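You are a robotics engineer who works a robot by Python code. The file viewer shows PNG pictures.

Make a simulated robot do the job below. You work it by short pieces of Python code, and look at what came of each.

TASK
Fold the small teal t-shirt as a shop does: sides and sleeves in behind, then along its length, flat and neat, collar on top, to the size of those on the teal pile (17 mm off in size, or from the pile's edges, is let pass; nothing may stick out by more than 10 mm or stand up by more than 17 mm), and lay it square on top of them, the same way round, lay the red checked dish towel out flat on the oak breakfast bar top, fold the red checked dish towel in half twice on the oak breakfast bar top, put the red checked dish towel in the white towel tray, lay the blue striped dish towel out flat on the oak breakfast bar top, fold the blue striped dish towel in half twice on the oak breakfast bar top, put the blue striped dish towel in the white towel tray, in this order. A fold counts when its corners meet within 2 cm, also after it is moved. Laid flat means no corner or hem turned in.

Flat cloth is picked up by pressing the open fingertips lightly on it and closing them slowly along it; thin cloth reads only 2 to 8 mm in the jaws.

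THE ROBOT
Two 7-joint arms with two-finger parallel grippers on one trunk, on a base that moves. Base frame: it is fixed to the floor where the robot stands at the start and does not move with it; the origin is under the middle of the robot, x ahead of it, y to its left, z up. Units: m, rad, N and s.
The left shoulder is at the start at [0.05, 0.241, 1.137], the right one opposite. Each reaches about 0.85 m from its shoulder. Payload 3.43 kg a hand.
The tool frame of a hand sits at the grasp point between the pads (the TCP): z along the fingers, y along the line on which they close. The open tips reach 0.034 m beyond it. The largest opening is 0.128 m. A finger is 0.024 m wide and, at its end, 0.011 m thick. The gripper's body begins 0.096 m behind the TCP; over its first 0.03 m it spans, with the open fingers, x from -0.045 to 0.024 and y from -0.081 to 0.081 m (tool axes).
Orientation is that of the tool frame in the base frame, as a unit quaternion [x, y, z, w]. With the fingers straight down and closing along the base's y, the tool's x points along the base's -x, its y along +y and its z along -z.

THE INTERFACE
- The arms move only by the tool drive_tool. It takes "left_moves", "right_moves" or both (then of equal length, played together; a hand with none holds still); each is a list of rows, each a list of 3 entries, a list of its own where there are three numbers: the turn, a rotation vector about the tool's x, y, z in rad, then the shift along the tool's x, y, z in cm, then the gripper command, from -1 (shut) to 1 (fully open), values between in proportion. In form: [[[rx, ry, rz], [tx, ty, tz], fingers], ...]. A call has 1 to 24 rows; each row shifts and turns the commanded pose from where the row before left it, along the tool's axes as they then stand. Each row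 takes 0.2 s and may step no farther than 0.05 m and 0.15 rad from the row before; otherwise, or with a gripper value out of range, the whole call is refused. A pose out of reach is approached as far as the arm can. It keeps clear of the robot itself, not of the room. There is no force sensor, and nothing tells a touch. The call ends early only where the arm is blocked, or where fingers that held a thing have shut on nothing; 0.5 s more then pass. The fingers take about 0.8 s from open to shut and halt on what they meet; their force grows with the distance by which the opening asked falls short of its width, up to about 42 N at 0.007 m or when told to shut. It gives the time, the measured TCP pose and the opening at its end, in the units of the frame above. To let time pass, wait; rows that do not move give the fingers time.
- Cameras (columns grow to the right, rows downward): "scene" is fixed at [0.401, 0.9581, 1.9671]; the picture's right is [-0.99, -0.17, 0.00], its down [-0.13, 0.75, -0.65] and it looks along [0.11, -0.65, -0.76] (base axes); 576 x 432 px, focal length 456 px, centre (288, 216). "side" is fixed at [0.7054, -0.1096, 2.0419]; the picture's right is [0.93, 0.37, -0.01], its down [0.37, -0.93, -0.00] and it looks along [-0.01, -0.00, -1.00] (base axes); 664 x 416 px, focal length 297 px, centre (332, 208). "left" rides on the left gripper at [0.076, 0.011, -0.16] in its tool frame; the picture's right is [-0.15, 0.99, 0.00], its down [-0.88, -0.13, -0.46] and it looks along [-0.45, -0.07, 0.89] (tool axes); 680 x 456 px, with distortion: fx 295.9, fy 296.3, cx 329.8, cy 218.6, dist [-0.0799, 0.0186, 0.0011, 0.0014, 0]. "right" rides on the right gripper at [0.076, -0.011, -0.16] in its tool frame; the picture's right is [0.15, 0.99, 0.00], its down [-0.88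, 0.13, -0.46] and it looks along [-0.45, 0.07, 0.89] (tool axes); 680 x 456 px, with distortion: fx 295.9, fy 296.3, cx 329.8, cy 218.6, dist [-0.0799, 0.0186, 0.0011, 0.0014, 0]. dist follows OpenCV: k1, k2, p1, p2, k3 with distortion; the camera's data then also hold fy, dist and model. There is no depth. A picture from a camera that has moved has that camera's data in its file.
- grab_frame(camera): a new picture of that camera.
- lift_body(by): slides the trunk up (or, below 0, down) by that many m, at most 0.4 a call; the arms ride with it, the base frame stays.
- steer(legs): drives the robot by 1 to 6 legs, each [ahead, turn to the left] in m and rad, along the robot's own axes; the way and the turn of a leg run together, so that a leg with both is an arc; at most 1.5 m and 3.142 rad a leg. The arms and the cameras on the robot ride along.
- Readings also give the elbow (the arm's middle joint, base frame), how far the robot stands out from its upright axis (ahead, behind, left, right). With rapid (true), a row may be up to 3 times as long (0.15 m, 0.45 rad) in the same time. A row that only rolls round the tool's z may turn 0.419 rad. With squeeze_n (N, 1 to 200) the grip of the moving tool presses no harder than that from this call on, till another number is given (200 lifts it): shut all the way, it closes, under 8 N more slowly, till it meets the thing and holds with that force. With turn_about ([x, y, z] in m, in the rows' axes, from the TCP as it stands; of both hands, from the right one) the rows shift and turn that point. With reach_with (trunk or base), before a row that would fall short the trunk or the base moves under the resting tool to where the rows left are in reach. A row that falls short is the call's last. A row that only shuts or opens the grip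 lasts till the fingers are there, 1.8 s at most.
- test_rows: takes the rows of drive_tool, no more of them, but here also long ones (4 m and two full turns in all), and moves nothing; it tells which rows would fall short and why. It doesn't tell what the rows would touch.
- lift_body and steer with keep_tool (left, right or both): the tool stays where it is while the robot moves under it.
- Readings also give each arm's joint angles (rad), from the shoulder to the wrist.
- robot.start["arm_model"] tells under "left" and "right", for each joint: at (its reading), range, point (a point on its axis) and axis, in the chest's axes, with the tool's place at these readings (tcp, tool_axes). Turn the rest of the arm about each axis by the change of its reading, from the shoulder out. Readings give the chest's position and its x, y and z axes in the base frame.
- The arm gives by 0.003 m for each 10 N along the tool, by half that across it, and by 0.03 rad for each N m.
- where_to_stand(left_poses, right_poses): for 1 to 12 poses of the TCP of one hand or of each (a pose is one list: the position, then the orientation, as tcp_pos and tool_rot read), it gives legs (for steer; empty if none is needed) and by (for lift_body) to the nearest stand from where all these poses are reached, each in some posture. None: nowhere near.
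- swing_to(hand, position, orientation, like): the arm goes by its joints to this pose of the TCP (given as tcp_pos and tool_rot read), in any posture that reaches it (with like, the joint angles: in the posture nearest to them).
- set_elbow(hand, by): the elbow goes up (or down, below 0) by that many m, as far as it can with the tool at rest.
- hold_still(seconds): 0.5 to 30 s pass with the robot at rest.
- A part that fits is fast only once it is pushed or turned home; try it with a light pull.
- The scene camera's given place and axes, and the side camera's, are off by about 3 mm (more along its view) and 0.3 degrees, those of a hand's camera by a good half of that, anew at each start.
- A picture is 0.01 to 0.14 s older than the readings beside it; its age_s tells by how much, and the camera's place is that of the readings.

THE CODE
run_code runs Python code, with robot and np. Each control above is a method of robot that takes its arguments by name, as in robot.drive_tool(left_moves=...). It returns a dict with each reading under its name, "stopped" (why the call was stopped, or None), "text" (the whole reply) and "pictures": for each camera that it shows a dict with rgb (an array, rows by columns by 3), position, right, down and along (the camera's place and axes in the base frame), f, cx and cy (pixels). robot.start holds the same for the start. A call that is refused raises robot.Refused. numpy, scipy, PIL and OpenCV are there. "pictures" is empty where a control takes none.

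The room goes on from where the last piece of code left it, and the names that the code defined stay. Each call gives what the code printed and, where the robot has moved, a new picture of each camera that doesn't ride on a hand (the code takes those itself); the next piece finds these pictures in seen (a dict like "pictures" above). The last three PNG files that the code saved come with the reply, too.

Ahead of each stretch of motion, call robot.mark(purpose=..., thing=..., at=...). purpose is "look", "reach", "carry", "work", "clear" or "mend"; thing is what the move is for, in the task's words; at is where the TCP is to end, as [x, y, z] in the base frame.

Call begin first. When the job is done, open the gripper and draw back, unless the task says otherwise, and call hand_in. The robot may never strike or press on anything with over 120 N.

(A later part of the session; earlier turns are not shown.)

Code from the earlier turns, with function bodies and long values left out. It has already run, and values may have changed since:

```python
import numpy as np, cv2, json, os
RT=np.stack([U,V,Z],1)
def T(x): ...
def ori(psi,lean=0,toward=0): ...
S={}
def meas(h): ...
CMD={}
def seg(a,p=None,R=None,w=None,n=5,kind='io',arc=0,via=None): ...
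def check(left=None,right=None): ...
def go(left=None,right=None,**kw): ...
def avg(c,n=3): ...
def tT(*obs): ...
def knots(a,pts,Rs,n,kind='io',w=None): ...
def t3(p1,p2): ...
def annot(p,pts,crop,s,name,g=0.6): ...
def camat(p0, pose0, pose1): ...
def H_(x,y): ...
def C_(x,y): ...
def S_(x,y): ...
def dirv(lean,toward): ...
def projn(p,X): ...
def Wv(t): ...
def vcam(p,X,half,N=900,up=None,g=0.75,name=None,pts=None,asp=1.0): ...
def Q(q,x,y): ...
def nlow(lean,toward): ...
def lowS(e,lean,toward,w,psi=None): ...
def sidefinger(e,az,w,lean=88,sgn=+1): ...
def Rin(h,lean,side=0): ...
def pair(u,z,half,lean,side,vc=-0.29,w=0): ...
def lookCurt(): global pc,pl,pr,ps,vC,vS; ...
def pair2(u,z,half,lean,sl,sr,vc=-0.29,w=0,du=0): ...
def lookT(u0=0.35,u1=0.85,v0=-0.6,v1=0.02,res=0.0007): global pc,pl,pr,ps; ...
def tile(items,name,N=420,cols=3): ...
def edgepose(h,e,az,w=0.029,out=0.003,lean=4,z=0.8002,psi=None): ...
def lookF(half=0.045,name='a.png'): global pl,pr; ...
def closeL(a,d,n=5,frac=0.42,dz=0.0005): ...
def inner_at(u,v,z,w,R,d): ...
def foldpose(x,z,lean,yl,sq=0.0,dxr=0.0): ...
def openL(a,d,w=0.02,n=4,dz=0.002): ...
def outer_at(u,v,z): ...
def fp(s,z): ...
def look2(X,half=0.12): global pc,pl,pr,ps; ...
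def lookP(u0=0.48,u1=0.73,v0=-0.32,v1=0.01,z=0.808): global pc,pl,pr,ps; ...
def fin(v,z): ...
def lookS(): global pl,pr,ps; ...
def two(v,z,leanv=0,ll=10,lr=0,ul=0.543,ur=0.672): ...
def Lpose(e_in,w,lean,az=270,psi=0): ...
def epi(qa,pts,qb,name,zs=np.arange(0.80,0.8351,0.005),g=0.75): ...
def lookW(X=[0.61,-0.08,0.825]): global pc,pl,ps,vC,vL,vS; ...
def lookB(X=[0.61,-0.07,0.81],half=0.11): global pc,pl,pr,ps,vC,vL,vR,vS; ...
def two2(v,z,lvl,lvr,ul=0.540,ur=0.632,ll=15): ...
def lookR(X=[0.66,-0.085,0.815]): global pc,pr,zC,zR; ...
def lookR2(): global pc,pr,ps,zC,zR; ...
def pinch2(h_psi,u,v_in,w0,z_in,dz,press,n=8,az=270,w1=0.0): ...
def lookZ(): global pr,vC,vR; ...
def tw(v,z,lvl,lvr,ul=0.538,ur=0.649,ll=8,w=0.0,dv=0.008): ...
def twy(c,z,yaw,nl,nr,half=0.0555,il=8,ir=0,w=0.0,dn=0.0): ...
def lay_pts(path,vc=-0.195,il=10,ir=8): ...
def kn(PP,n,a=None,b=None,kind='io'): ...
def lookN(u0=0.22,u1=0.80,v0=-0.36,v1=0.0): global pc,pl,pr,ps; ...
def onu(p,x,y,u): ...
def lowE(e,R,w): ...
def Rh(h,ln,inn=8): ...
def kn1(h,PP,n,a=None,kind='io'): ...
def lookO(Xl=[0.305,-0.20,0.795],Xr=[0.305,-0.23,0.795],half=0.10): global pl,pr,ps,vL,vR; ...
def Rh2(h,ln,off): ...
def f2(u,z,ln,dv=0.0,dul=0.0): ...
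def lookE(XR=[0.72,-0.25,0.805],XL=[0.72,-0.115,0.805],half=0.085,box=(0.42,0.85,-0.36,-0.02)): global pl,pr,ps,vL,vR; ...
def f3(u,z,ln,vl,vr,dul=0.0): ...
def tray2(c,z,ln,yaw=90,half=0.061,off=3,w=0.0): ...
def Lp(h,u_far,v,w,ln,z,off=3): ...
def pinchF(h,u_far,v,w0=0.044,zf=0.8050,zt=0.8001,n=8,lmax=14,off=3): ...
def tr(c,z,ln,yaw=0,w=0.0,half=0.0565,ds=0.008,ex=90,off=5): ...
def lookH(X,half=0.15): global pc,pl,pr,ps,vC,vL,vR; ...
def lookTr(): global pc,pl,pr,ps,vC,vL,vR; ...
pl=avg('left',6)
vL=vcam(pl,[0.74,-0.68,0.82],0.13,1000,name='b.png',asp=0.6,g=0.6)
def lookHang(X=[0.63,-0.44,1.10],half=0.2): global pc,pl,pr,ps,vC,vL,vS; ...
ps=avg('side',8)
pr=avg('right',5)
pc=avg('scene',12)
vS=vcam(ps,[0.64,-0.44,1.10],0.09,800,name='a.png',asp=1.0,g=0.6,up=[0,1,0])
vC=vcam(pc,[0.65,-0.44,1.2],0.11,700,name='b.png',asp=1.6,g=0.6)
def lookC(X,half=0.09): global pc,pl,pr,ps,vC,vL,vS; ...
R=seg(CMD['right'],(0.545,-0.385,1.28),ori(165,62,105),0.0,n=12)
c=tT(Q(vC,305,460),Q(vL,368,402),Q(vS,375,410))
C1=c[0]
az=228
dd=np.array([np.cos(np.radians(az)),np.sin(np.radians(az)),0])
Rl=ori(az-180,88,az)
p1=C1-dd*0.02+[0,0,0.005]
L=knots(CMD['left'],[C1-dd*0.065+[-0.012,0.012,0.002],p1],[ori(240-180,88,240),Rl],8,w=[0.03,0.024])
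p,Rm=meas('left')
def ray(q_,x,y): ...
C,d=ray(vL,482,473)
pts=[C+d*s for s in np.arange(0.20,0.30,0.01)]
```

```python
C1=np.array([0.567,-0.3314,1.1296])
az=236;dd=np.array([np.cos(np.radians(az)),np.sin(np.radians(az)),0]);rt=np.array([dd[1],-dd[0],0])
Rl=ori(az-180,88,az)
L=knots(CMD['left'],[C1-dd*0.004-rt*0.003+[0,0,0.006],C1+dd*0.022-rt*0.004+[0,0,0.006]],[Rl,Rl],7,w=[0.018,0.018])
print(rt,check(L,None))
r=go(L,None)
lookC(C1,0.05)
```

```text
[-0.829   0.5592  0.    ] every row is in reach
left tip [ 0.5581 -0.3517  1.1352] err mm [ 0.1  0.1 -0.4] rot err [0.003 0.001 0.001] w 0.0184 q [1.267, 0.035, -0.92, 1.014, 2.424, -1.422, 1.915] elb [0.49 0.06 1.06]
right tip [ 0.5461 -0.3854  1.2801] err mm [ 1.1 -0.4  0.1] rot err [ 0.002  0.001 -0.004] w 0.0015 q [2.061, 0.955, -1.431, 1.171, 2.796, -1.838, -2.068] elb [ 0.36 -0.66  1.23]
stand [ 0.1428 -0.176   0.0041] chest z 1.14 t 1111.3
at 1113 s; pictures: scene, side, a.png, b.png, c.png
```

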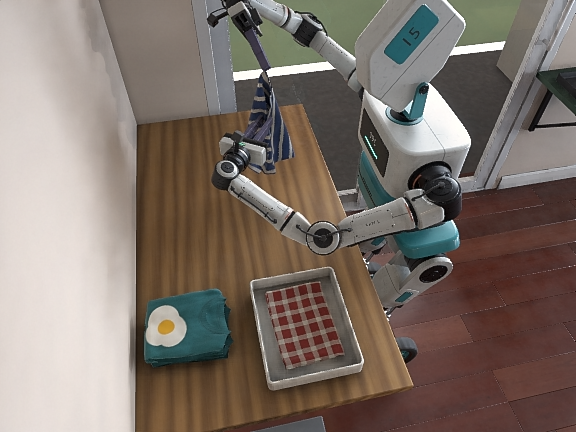

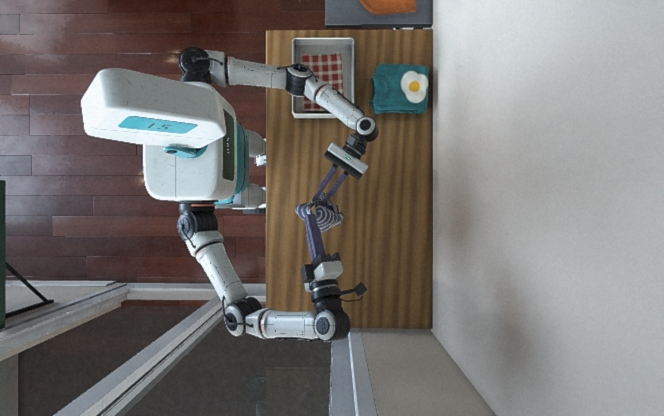

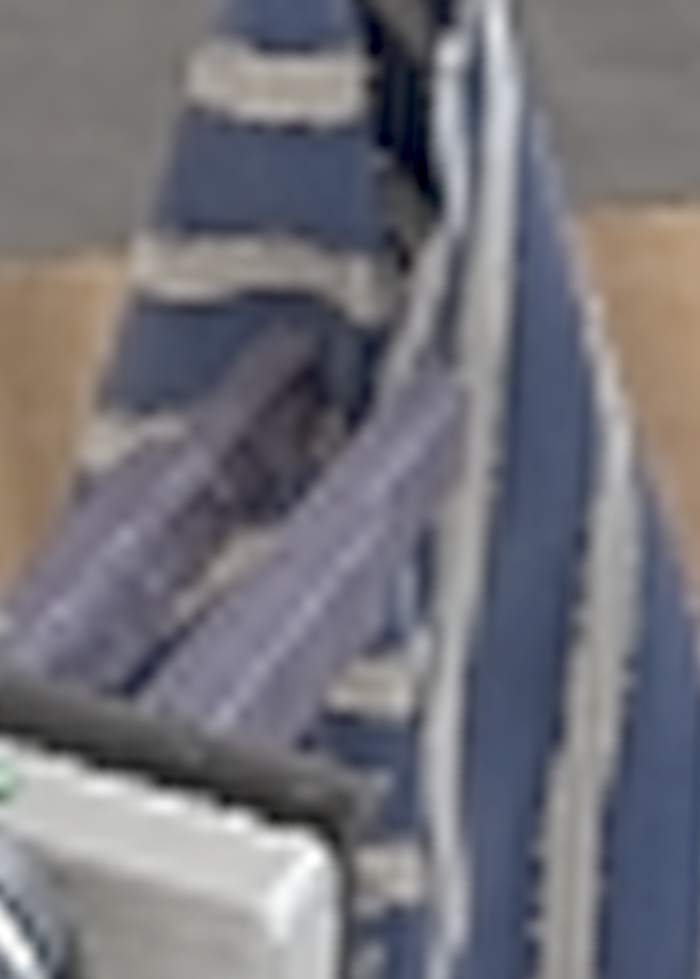

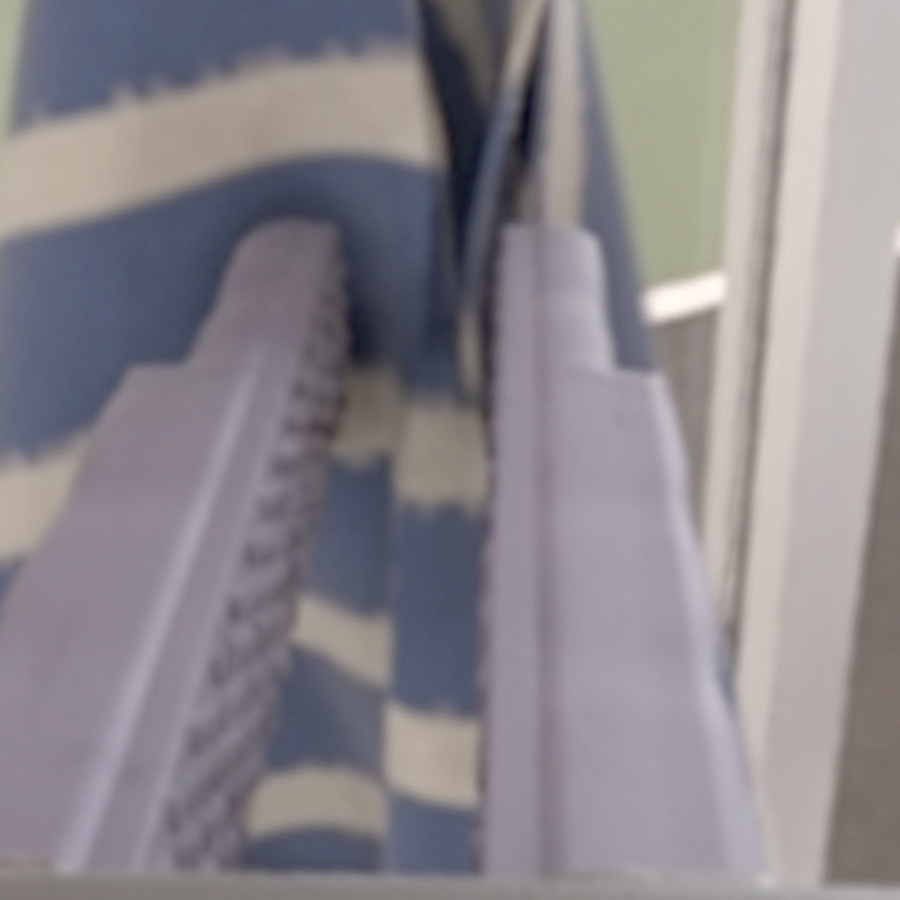

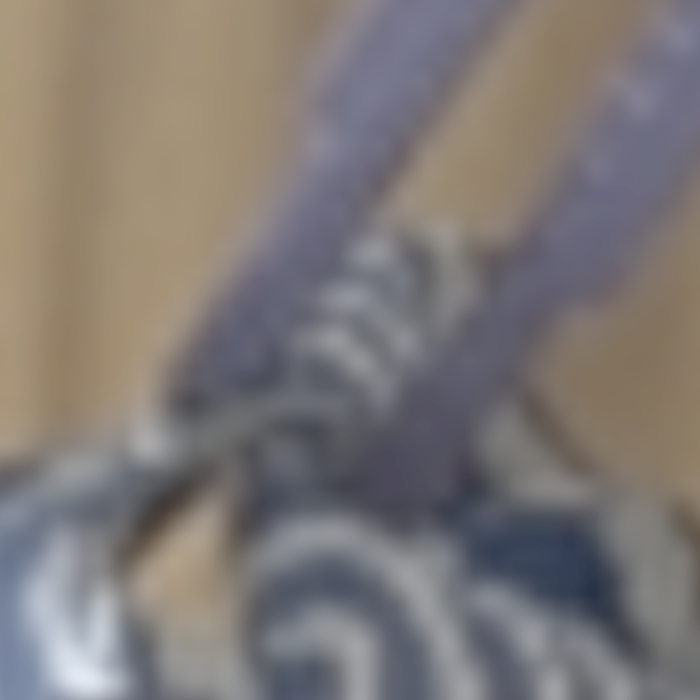

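```python
a=CMD['left']
L=[(a[0]-dd*0.007,Rl,0.018),(a[0]-dd*0.011+rt*0.002,Rl,0.014),(a[0]-dd*0.011+rt*0.0045,Rl,0.009),(a[0]-dd*0.011+rt*0.0045,Rl,0.009)]
L+=seg(L[-1],a[0]+dd*0.006+rt*0.006,Rl,0.009,n=4)
r=go(L,None)
lookC(C1,0.05)
```

```text
left tip [ 0.5498 -0.3534  1.1348] err mm [ 0.1  0.1 -0.8] rot err [0.002 0.002 0.001] w 0.0087 q [1.26, 0.054, -0.942, 1.066, 2.44, -1.386, 1.923] elb [0.49 0.07 1.06]
right tip [ 0.5461 -0.3854  1.2802] err mm [ 1.1 -0.4  0.2] rot err [ 0.002  0.001 -0.004] w 0.0015 q [2.061, 0.955, -1.431, 1.169, 2.798, -1.838, -2.066] elb [ 0.36 -0.66  1.23]
stand [ 0.1428 -0.176   0.0041] chest z 1.1395 t 1114.8
at 1117 s; pictures: scene, side, a.png, b.png, c.png
```

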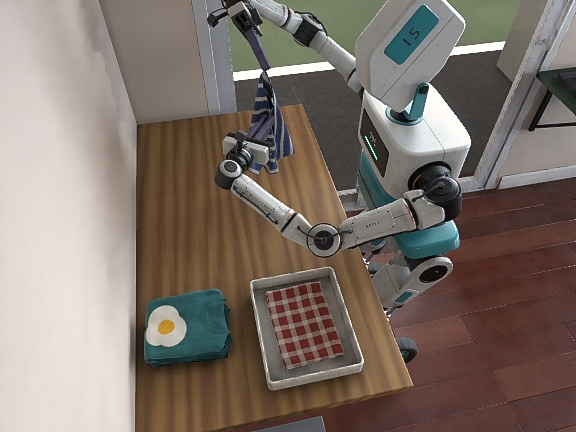

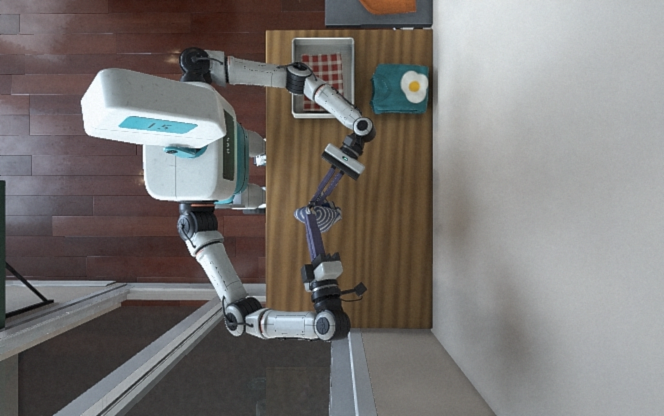

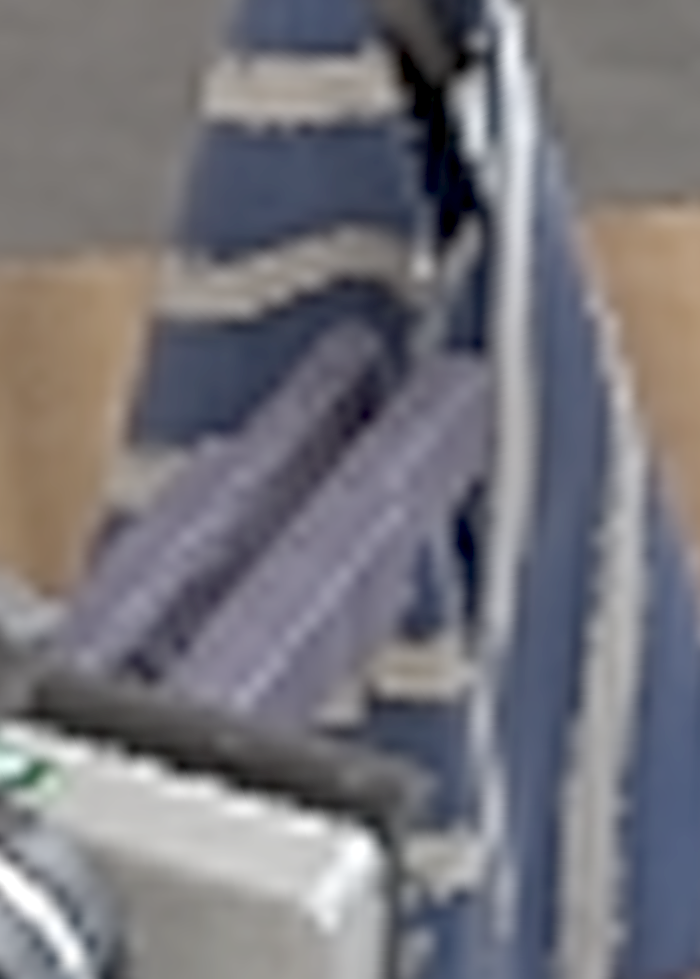

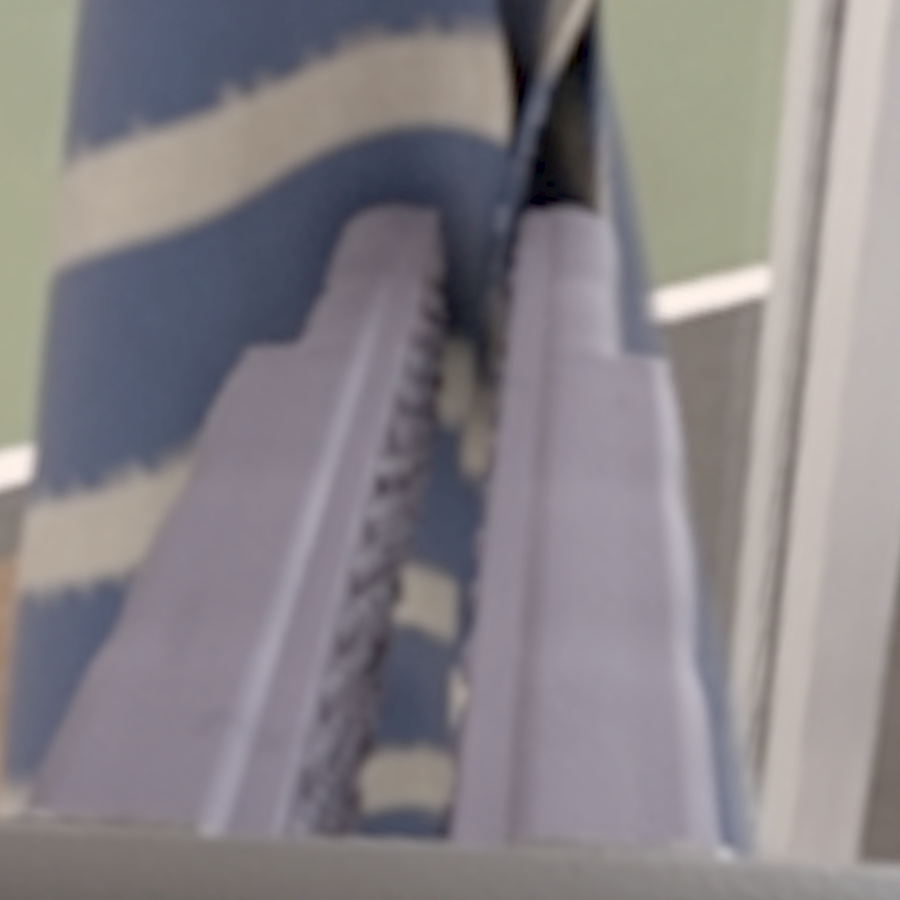

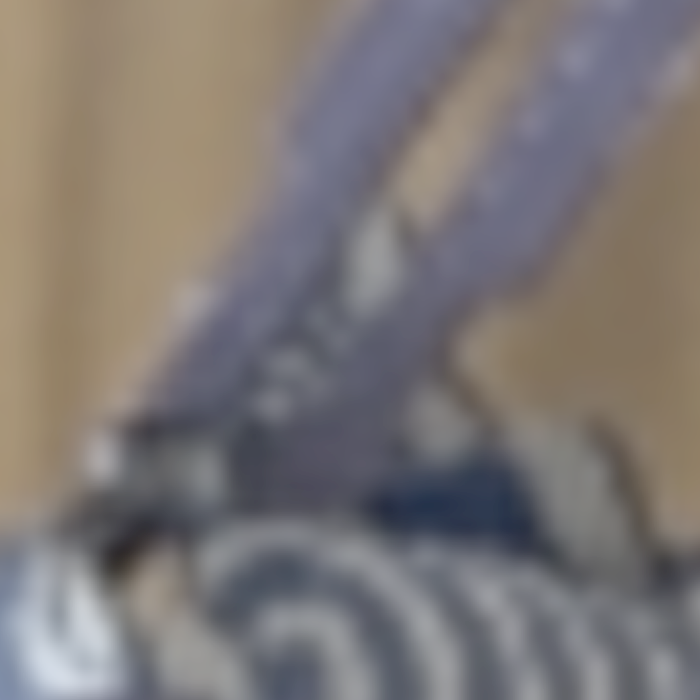

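```python
a=CMD['left']
L=seg(a,a[0]+dd*0.012+[0,0,-0.001],Rl,0.009,n=2,kind='l')
L+=[(L[-1][0]+dd*0.002,Rl,0.0)]*2
r=go(L,None);print(r['left_gripper_width'])
if r['left_gripper_width']>0.0007:
    L=seg(CMD['left'],C1-dd*0.03+[0,0,0.035],ori(245-180,80,245),0.0,n=7)
    r=go(L,None)
lookC(CMD['left'][0],0.06)
```

```text
left tip [ 0.5422 -0.3653  1.1339] err mm [ 0.4 -0.2 -0.7] rot err [0.001 0.    0.001] w 0.0029 q [1.251, 0.038, -0.949, 1.087, 2.428, -1.354, 1.932] elb [0.49 0.06 1.05]
right tip [ 0.5461 -0.3854  1.2801] err mm [ 1.1 -0.4  0.1] rot err [ 0.002  0.001 -0.004] w 0.0015 q [2.061, 0.955, -1.431, 1.169, 2.798, -1.838, -2.066] elb [ 0.36 -0.66  1.23]
stand [ 0.1428 -0.176   0.0041] chest z 1.1395 t 1118.5
0.0029
left tip [ 0.5834 -0.3064  1.1645] err mm [-0.4  0.1 -0.1] rot err [ 0.002  0.005 -0.004] w 0.0027 q [1.363, 0.22, -0.925, 1.189, 2.372, -1.34, 2.096] elb [0.49 0.12 1.09]
right tip [ 0.5462 -0.3855  1.2802] err mm [ 1.2 -0.5  0.2] rot err [ 0.004  0.001 -0.005] w 0.0015 q [2.061, 0.955, -1.431, 1.168, 2.798, -1.838, -2.066] elb [ 0.36 -0.66  1.23]
stand [ 0.1428 -0.176   0.0041] chest z 1.1395 t 1121.0
at 1124 s; pictures: scene, side, a.png, b.png, c.png
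```

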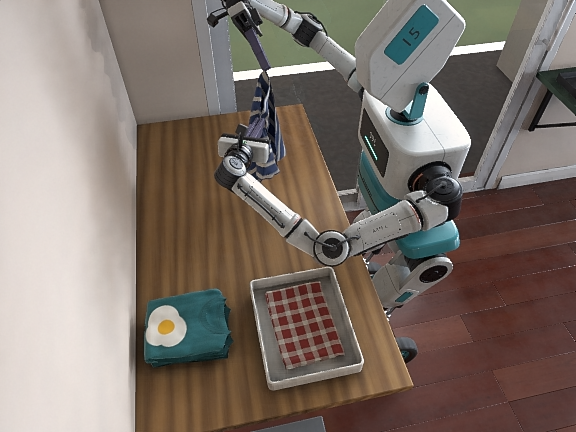

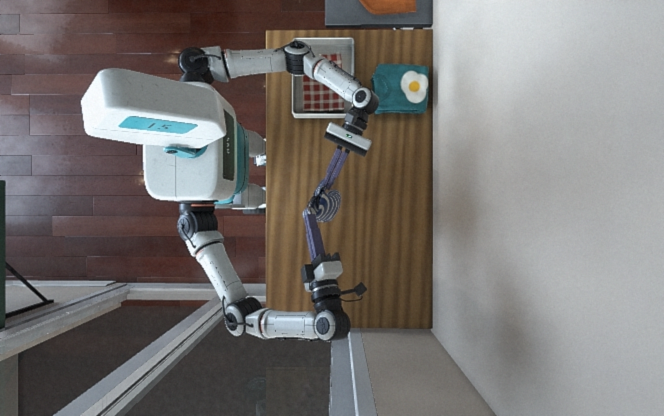

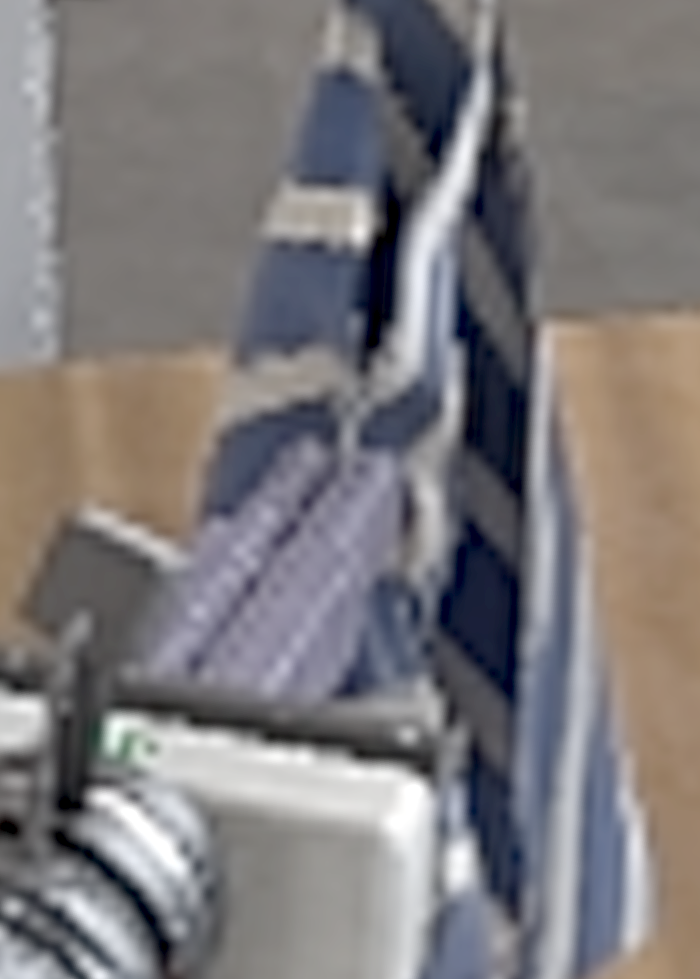

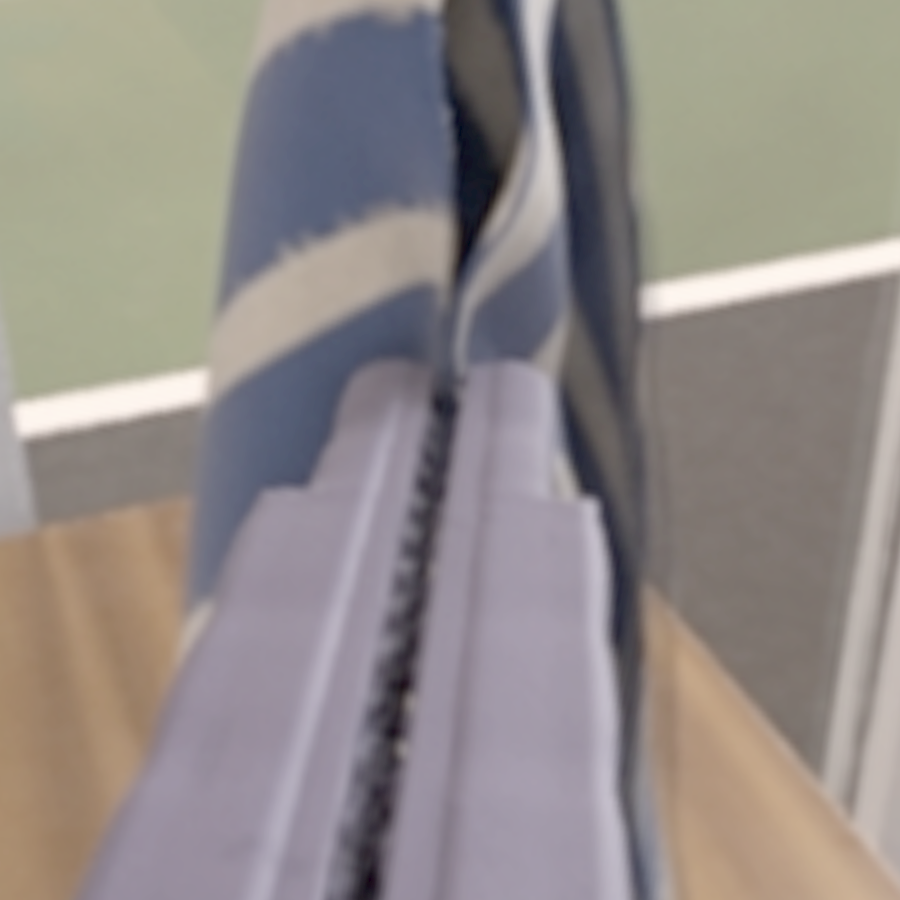

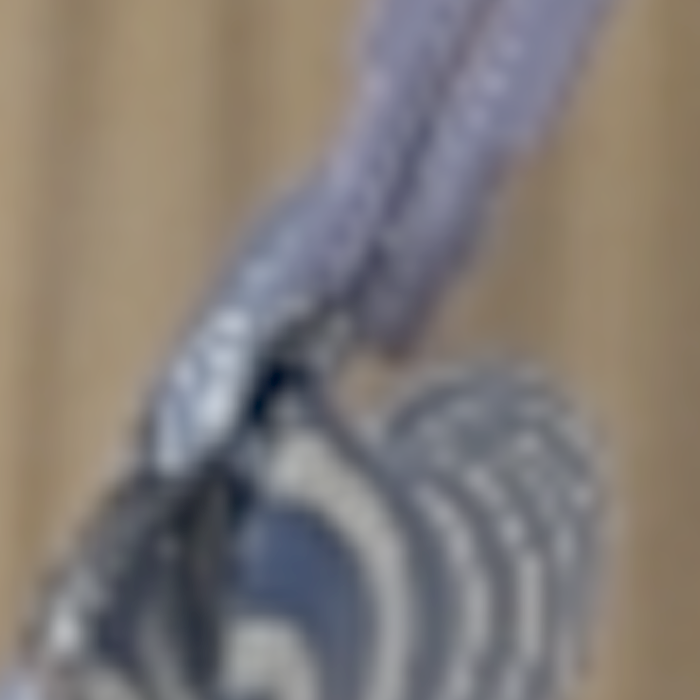

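```python
Aj=CMD['right'][0]
dA=np.array([0.40,0.87,-0.29]);dA/=np.linalg.norm(dA)
L=knots(CMD['left'],[Aj+0.141*np.array([0.33,0.72,-0.61]),Aj+0.140*dA],[ori(65,84,245),ori(65,92,245)],8)
print(check(L,None))
r=go(L,None)
lookC((CMD['left'][0]+Aj)/2,0.08)
vR=vcam(pr,(CMD['left'][0]+Aj)/2-[0,0,0.03],0.10,900,name='c.png',g=0.6)
```

```text
every row is in reach
left tip [ 0.6006 -0.2647  1.2392] err mm [-0.4 -1.4 -0.2] rot err [-0.  0.  0.] w 0.0027 q [1.346, 0.225, -0.754, 1.117, 2.466, -1.393, 2.114] elb [0.49 0.12 1.09]
right tip [ 0.5465 -0.3841  1.28  ] err mm [1.5 0.9 0. ] rot err [ 0.007  0.    -0.005] w 0.0015 q [2.061, 0.955, -1.431, 1.173, 2.798, -1.833, -2.066] elb [ 0.36 -0.66  1.23]
stand [ 0.1428 -0.176   0.0041] chest z 1.1395 t 1126.1
at 1127 s; pictures: scene, side, a.png, b.png, c.png
```

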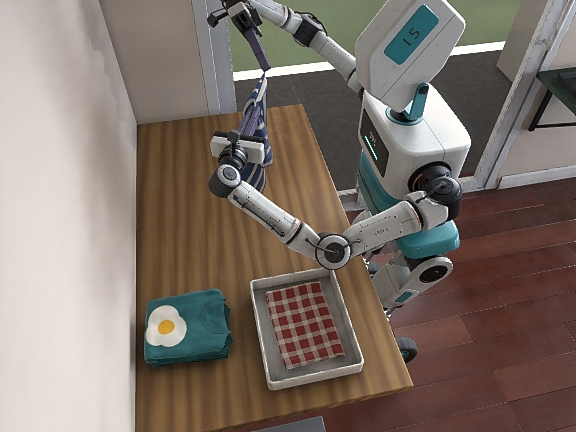

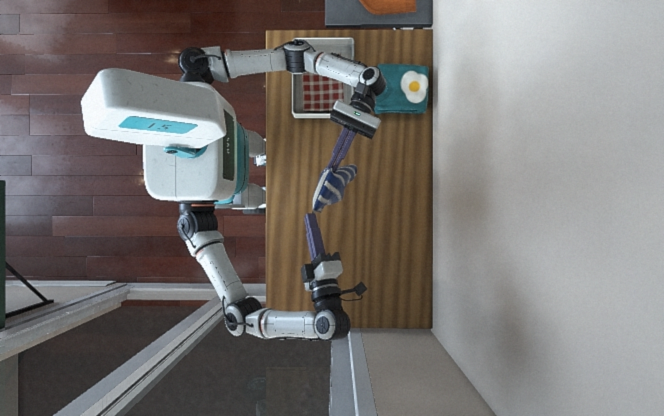

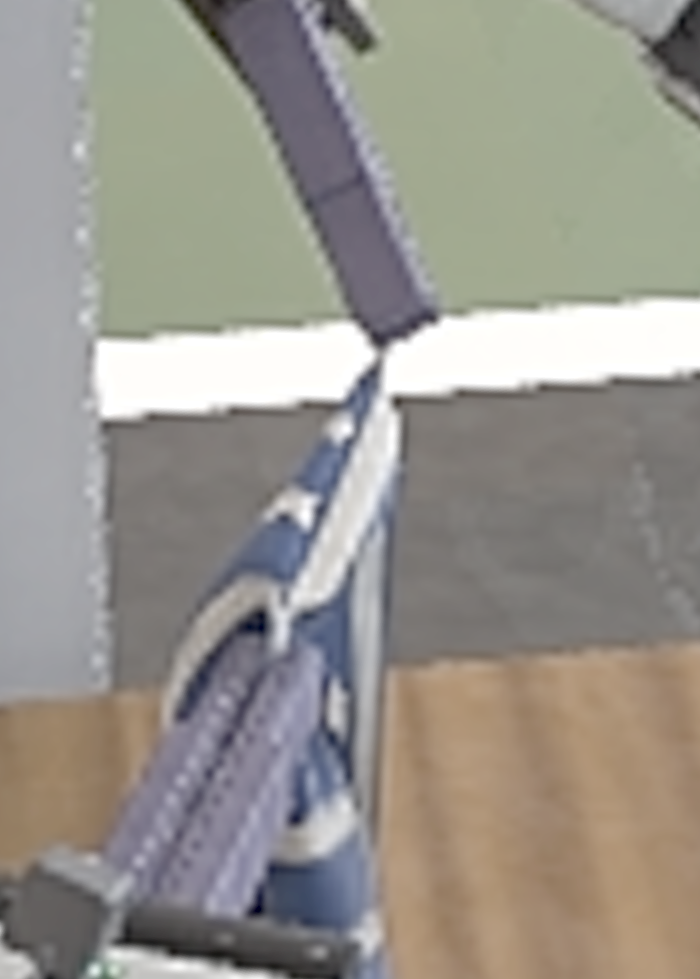

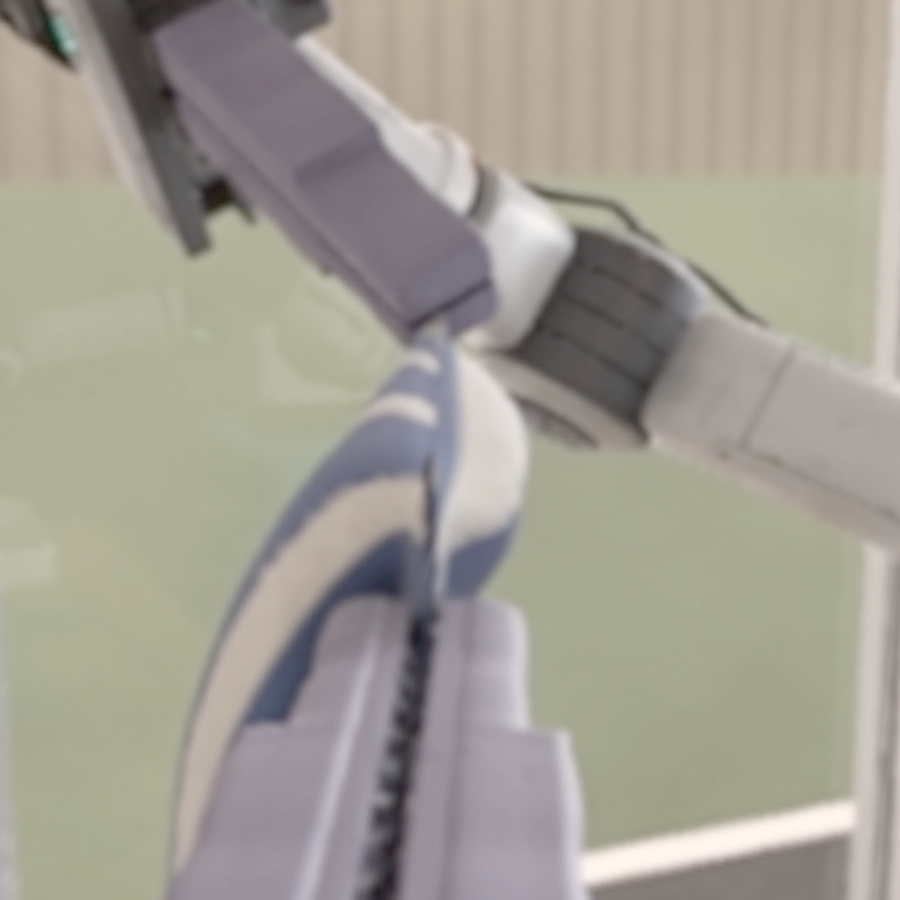

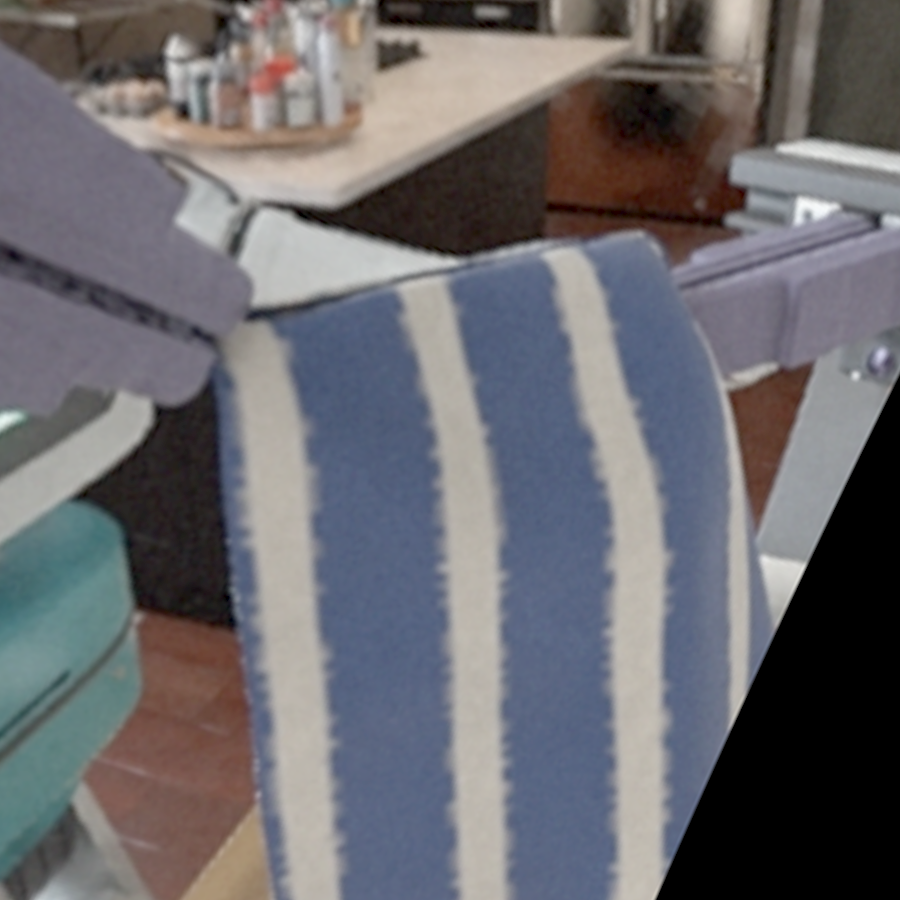

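```python
a=CMD['left']
L=[a,a]+seg(a,a[0]+dA*0.005,a[1],0.0,n=3,kind='l')
try:
    r=go(L,None,squeeze_n=2.0)
except Exception as e: print('ERR',e)
print(S['left_gripper_width'],S['right_gripper_width'])
lookC((CMD['left'][0]+Aj)/2,0.08)
vR=vcam(pr,(CMD['left'][0]+Aj)/2-[0,0,0.03],0.10,900,name='c.png',g=0.6)
```

```text
left tip [ 0.6029 -0.259   1.238 ] err mm [-0.1 -0.  -0. ] rot err [ 0.004 -0.001  0.   ] w 0.0032 q [1.347, 0.23, -0.75, 1.105, 2.468, -1.412, 2.108] elb [0.49 0.12 1.09]
right tip [ 0.5461 -0.385   1.2803] err mm [ 1.1 -0.   0.3] rot err [ 0.004  0.001 -0.005] w 0.0015 q [2.061, 0.955, -1.431, 1.169, 2.798, -1.836, -2.066] elb [ 0.36 -0.66  1.23]
stand [ 0.1428 -0.176   0.0041] chest z 1.1395 t 1128.7
0.0032 0.0015
at 1130 s; pictures: scene, side, a.png, b.png, c.png
```

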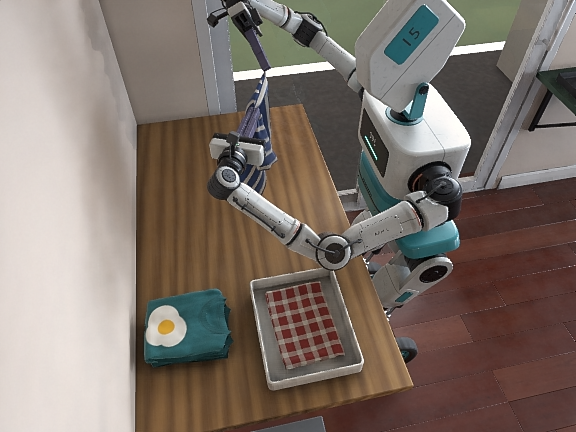

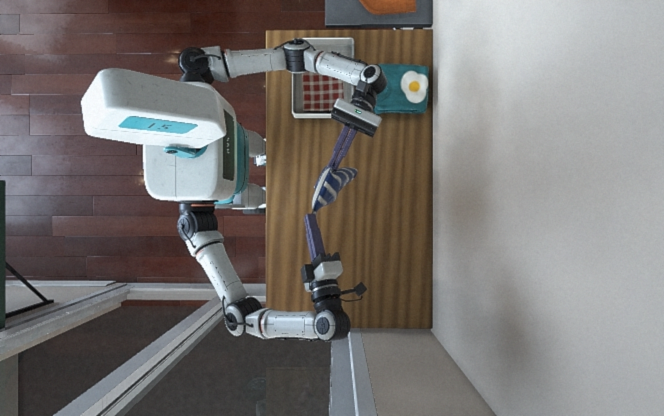

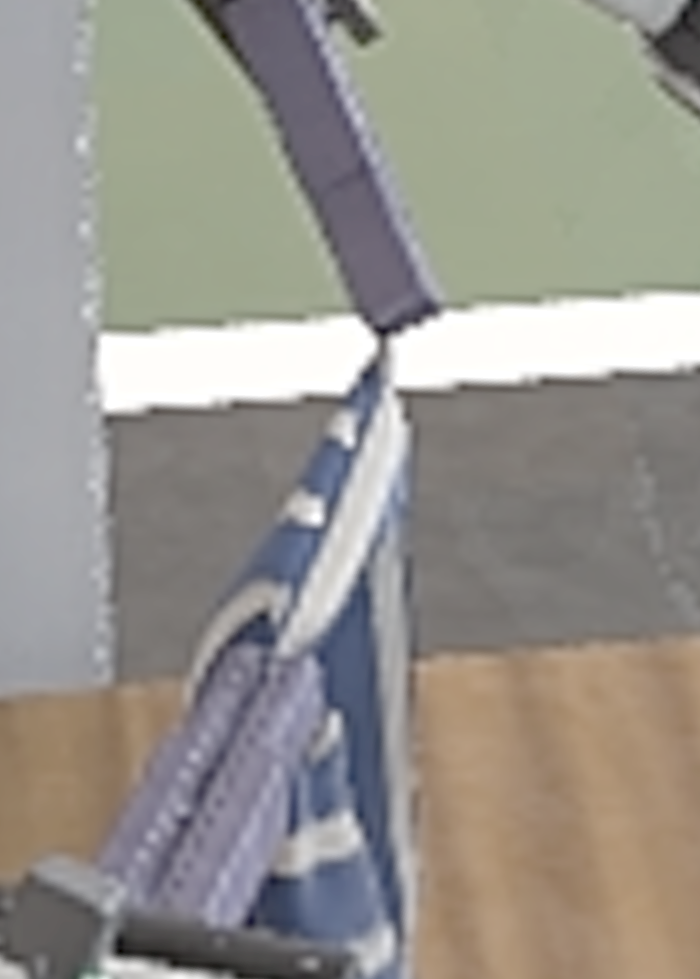

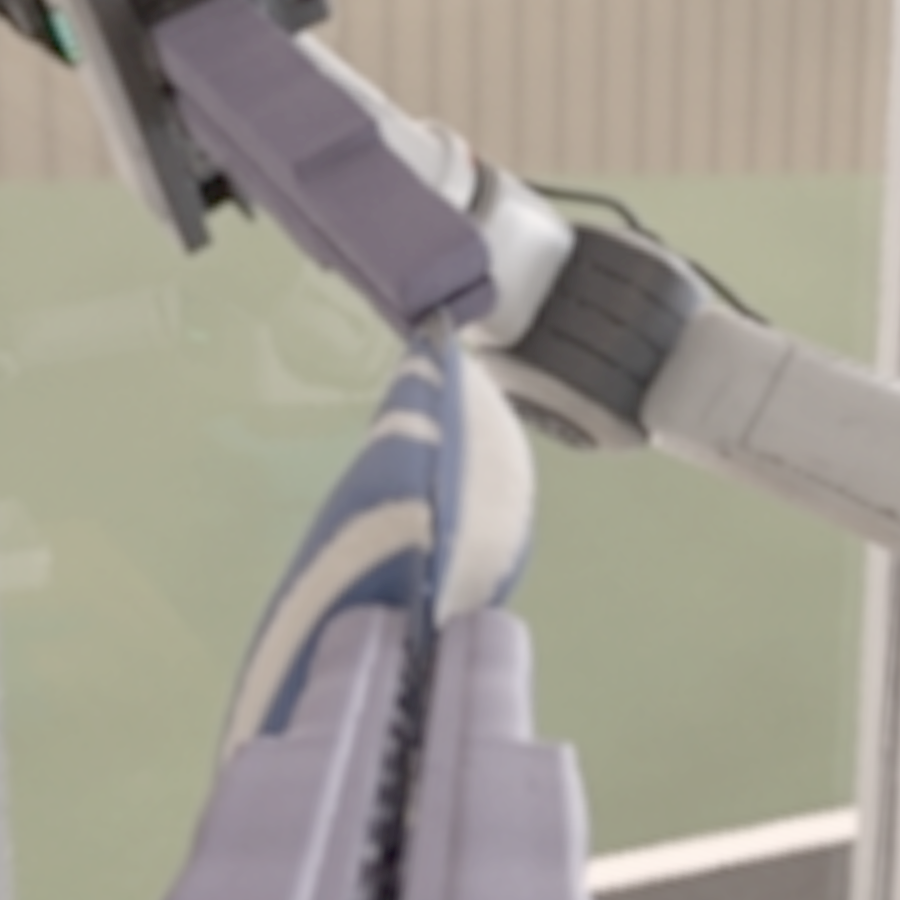

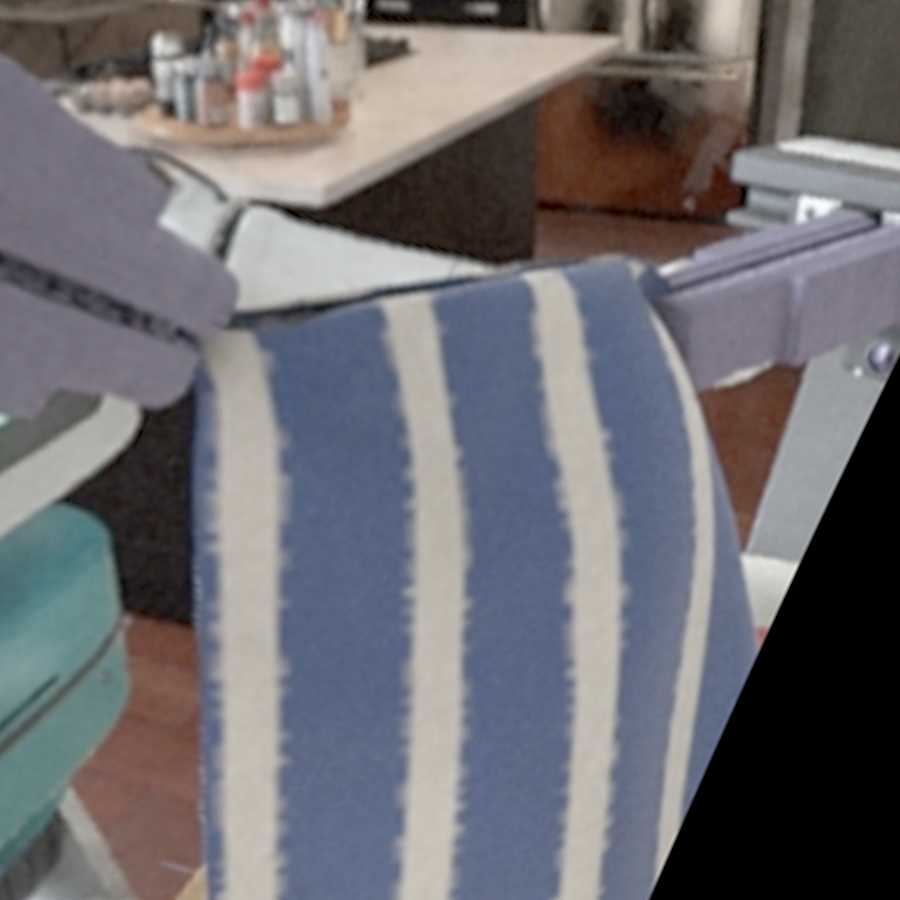

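```python
a=CMD['left'];b=CMD['right']
L=[a,a];R=[b,b]
L+=seg(a,(0.605,-0.245,1.30),ori(70,80,250),0.0,n=6)
Lt=L[-1][0]
R+=knots(b,[Lt+[-0.052,-0.118,-0.03],Lt+[-0.04,-0.085,-0.095]],[ori(155,62,100),ori(145,64,98)],6)
r=go(L,R,squeeze_n=200);print(r['left_gripper_width'],r['right_gripper_width'])
b=CMD['right']
R=[(b[0],b[1],0.012),(b[0]+[0,-0.012,0.003],b[1],0.03)]
R+=knots(R[-1],[(0.575,-0.42,1.16),(0.59,-0.43,1.01)],[ori(120,75,94),ori(90,88,90)],10,w=[0.04,0.04])
L=[CMD['left']]*2+seg(CMD['left'],(0.60,-0.235,1.335),ori(78,72,258),0.0,n=10)
print(check(L,R))
r=go(L,R)
robot.hold_still(seconds=0.8)
def lookD(X,half=0.16):
    global pl,pc,ps,pr,vR,vC,vS
    pl=avg('left',2);pc=avg('scene',10);pr=avg('right',4);ps=avg('side',6)
    vC=vcam(pc,X,half,700,name='a.png',asp=1.4,g=0.6)
    vR=vcam(pr,X,half,900,name='b.png',asp=1.0,g=0.55)
    vS=vcam(ps,X,half*0.7,700,name='c.png',asp=1.0,g=0.6,up=[0,1,0])
lookD([0.60,-0.25,1.07])
```

```text
STOPPED stopped in row 8 (right hand): the held thing left the tool; the commanded pose is now the measured one 0.001080483295841926
left tip [ 0.6055 -0.2452  1.2995] err mm [ 0.5 -0.2 -0.5] rot err [-0.     0.005  0.003] w 0.0027 q [1.607, 0.262, -0.792, 1.037, 2.393, -1.466, 2.293] elb [0.49 0.13 1.16]
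right tip [ 0.566  -0.3302  1.2053] err mm [ 1.  -0.2  0.3] rot err [ 0.004  0.003 -0.   ] w 0.0 q [1.796, 1.056, -1.292, 1.508, 2.674, -1.496, -1.805] elb [ 0.36 -0.68  1.18]
stand [ 0.1428 -0.176   0.0041] chest z 1.1391 t 1131.7
Traceback (most recent call last):
  File "code453", line 6, in <module>
    r=go(L,R,squeeze_n=200);print(r['left_gripper_width'],r['right_gripper_width'])
  File "code45", line 14, in go
    return _go(out.get('left'),out.get('right'),**kw)
  File "code16", line 26, in go
    print('STOPPED',r['stopped'],off);status();sync();raise RuntimeError('stopped')
                                                      ^^^^^^^^^^^^^^^^^^^^^^^^^^^^^
RuntimeError: stopped
at 1132 s; pictures: scene, side
```

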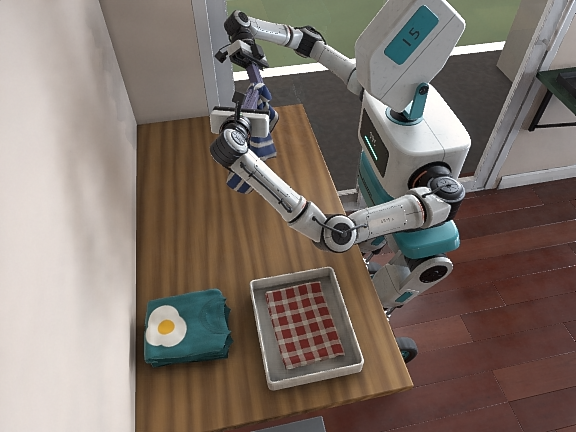

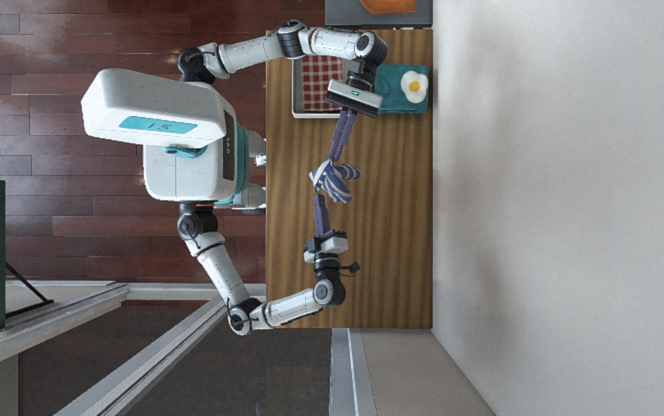

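```python
CMD['right']=(CMD['right'][0],CMD['right'][1],0.0);CMD['left']=(CMD['left'][0],CMD['left'][1],0.0)
R=knots(CMD['right'],[(0.575,-0.41,1.15),(0.59,-0.43,1.01)],[ori(120,75,94),ori(90,88,90)],11,w=[0.04,0.04])
L=seg(CMD['left'],(0.60,-0.235,1.335),ori(78,72,258),0.0,n=11)
print(check(L,R))
r=go(L,R)
robot.hold_still(seconds=0.8)
def lookD(X,half=0.16):
    global pl,pc,ps,pr,vR,vC,vS
    pl=avg('left',2);pc=avg('scene',10);pr=avg('right',4);ps=avg('side',6)
    vC=vcam(pc,X,half,700,name='a.png',asp=1.4,g=0.6)
    vR=vcam(pr,X,half,900,name='b.png',asp=1.0,g=0.55)
    vS=vcam(ps,X,half*0.7,700,name='c.png',asp=1.0,g=0.6,up=[0,1,0])
lookD([0.60,-0.25,1.07])
```

```text
every row is in reach
left tip [ 0.5998 -0.2351  1.3348] err mm [-0.2 -0.1 -0.2] rot err [-0.     0.003 -0.004] w 0.0027 q [1.77, 0.316, -0.845, 1.077, 2.32, -1.452, 2.471] elb [0.48 0.15 1.21]
right tip [ 0.5899 -0.4304  1.01  ] err mm [-0.1 -0.4 -0. ] rot err [-0.001 -0.002  0.001] w 0.0401 q [0.763, 1.196, -0.846, 1.353, 2.861, -1.496, -1.674] elb [ 0.29 -0.7   1.06]
stand [ 0.1428 -0.176   0.0041] chest z 1.1385 t 1137.7
at 1139 s; pictures: scene, side, a.png, b.png, c.png
```

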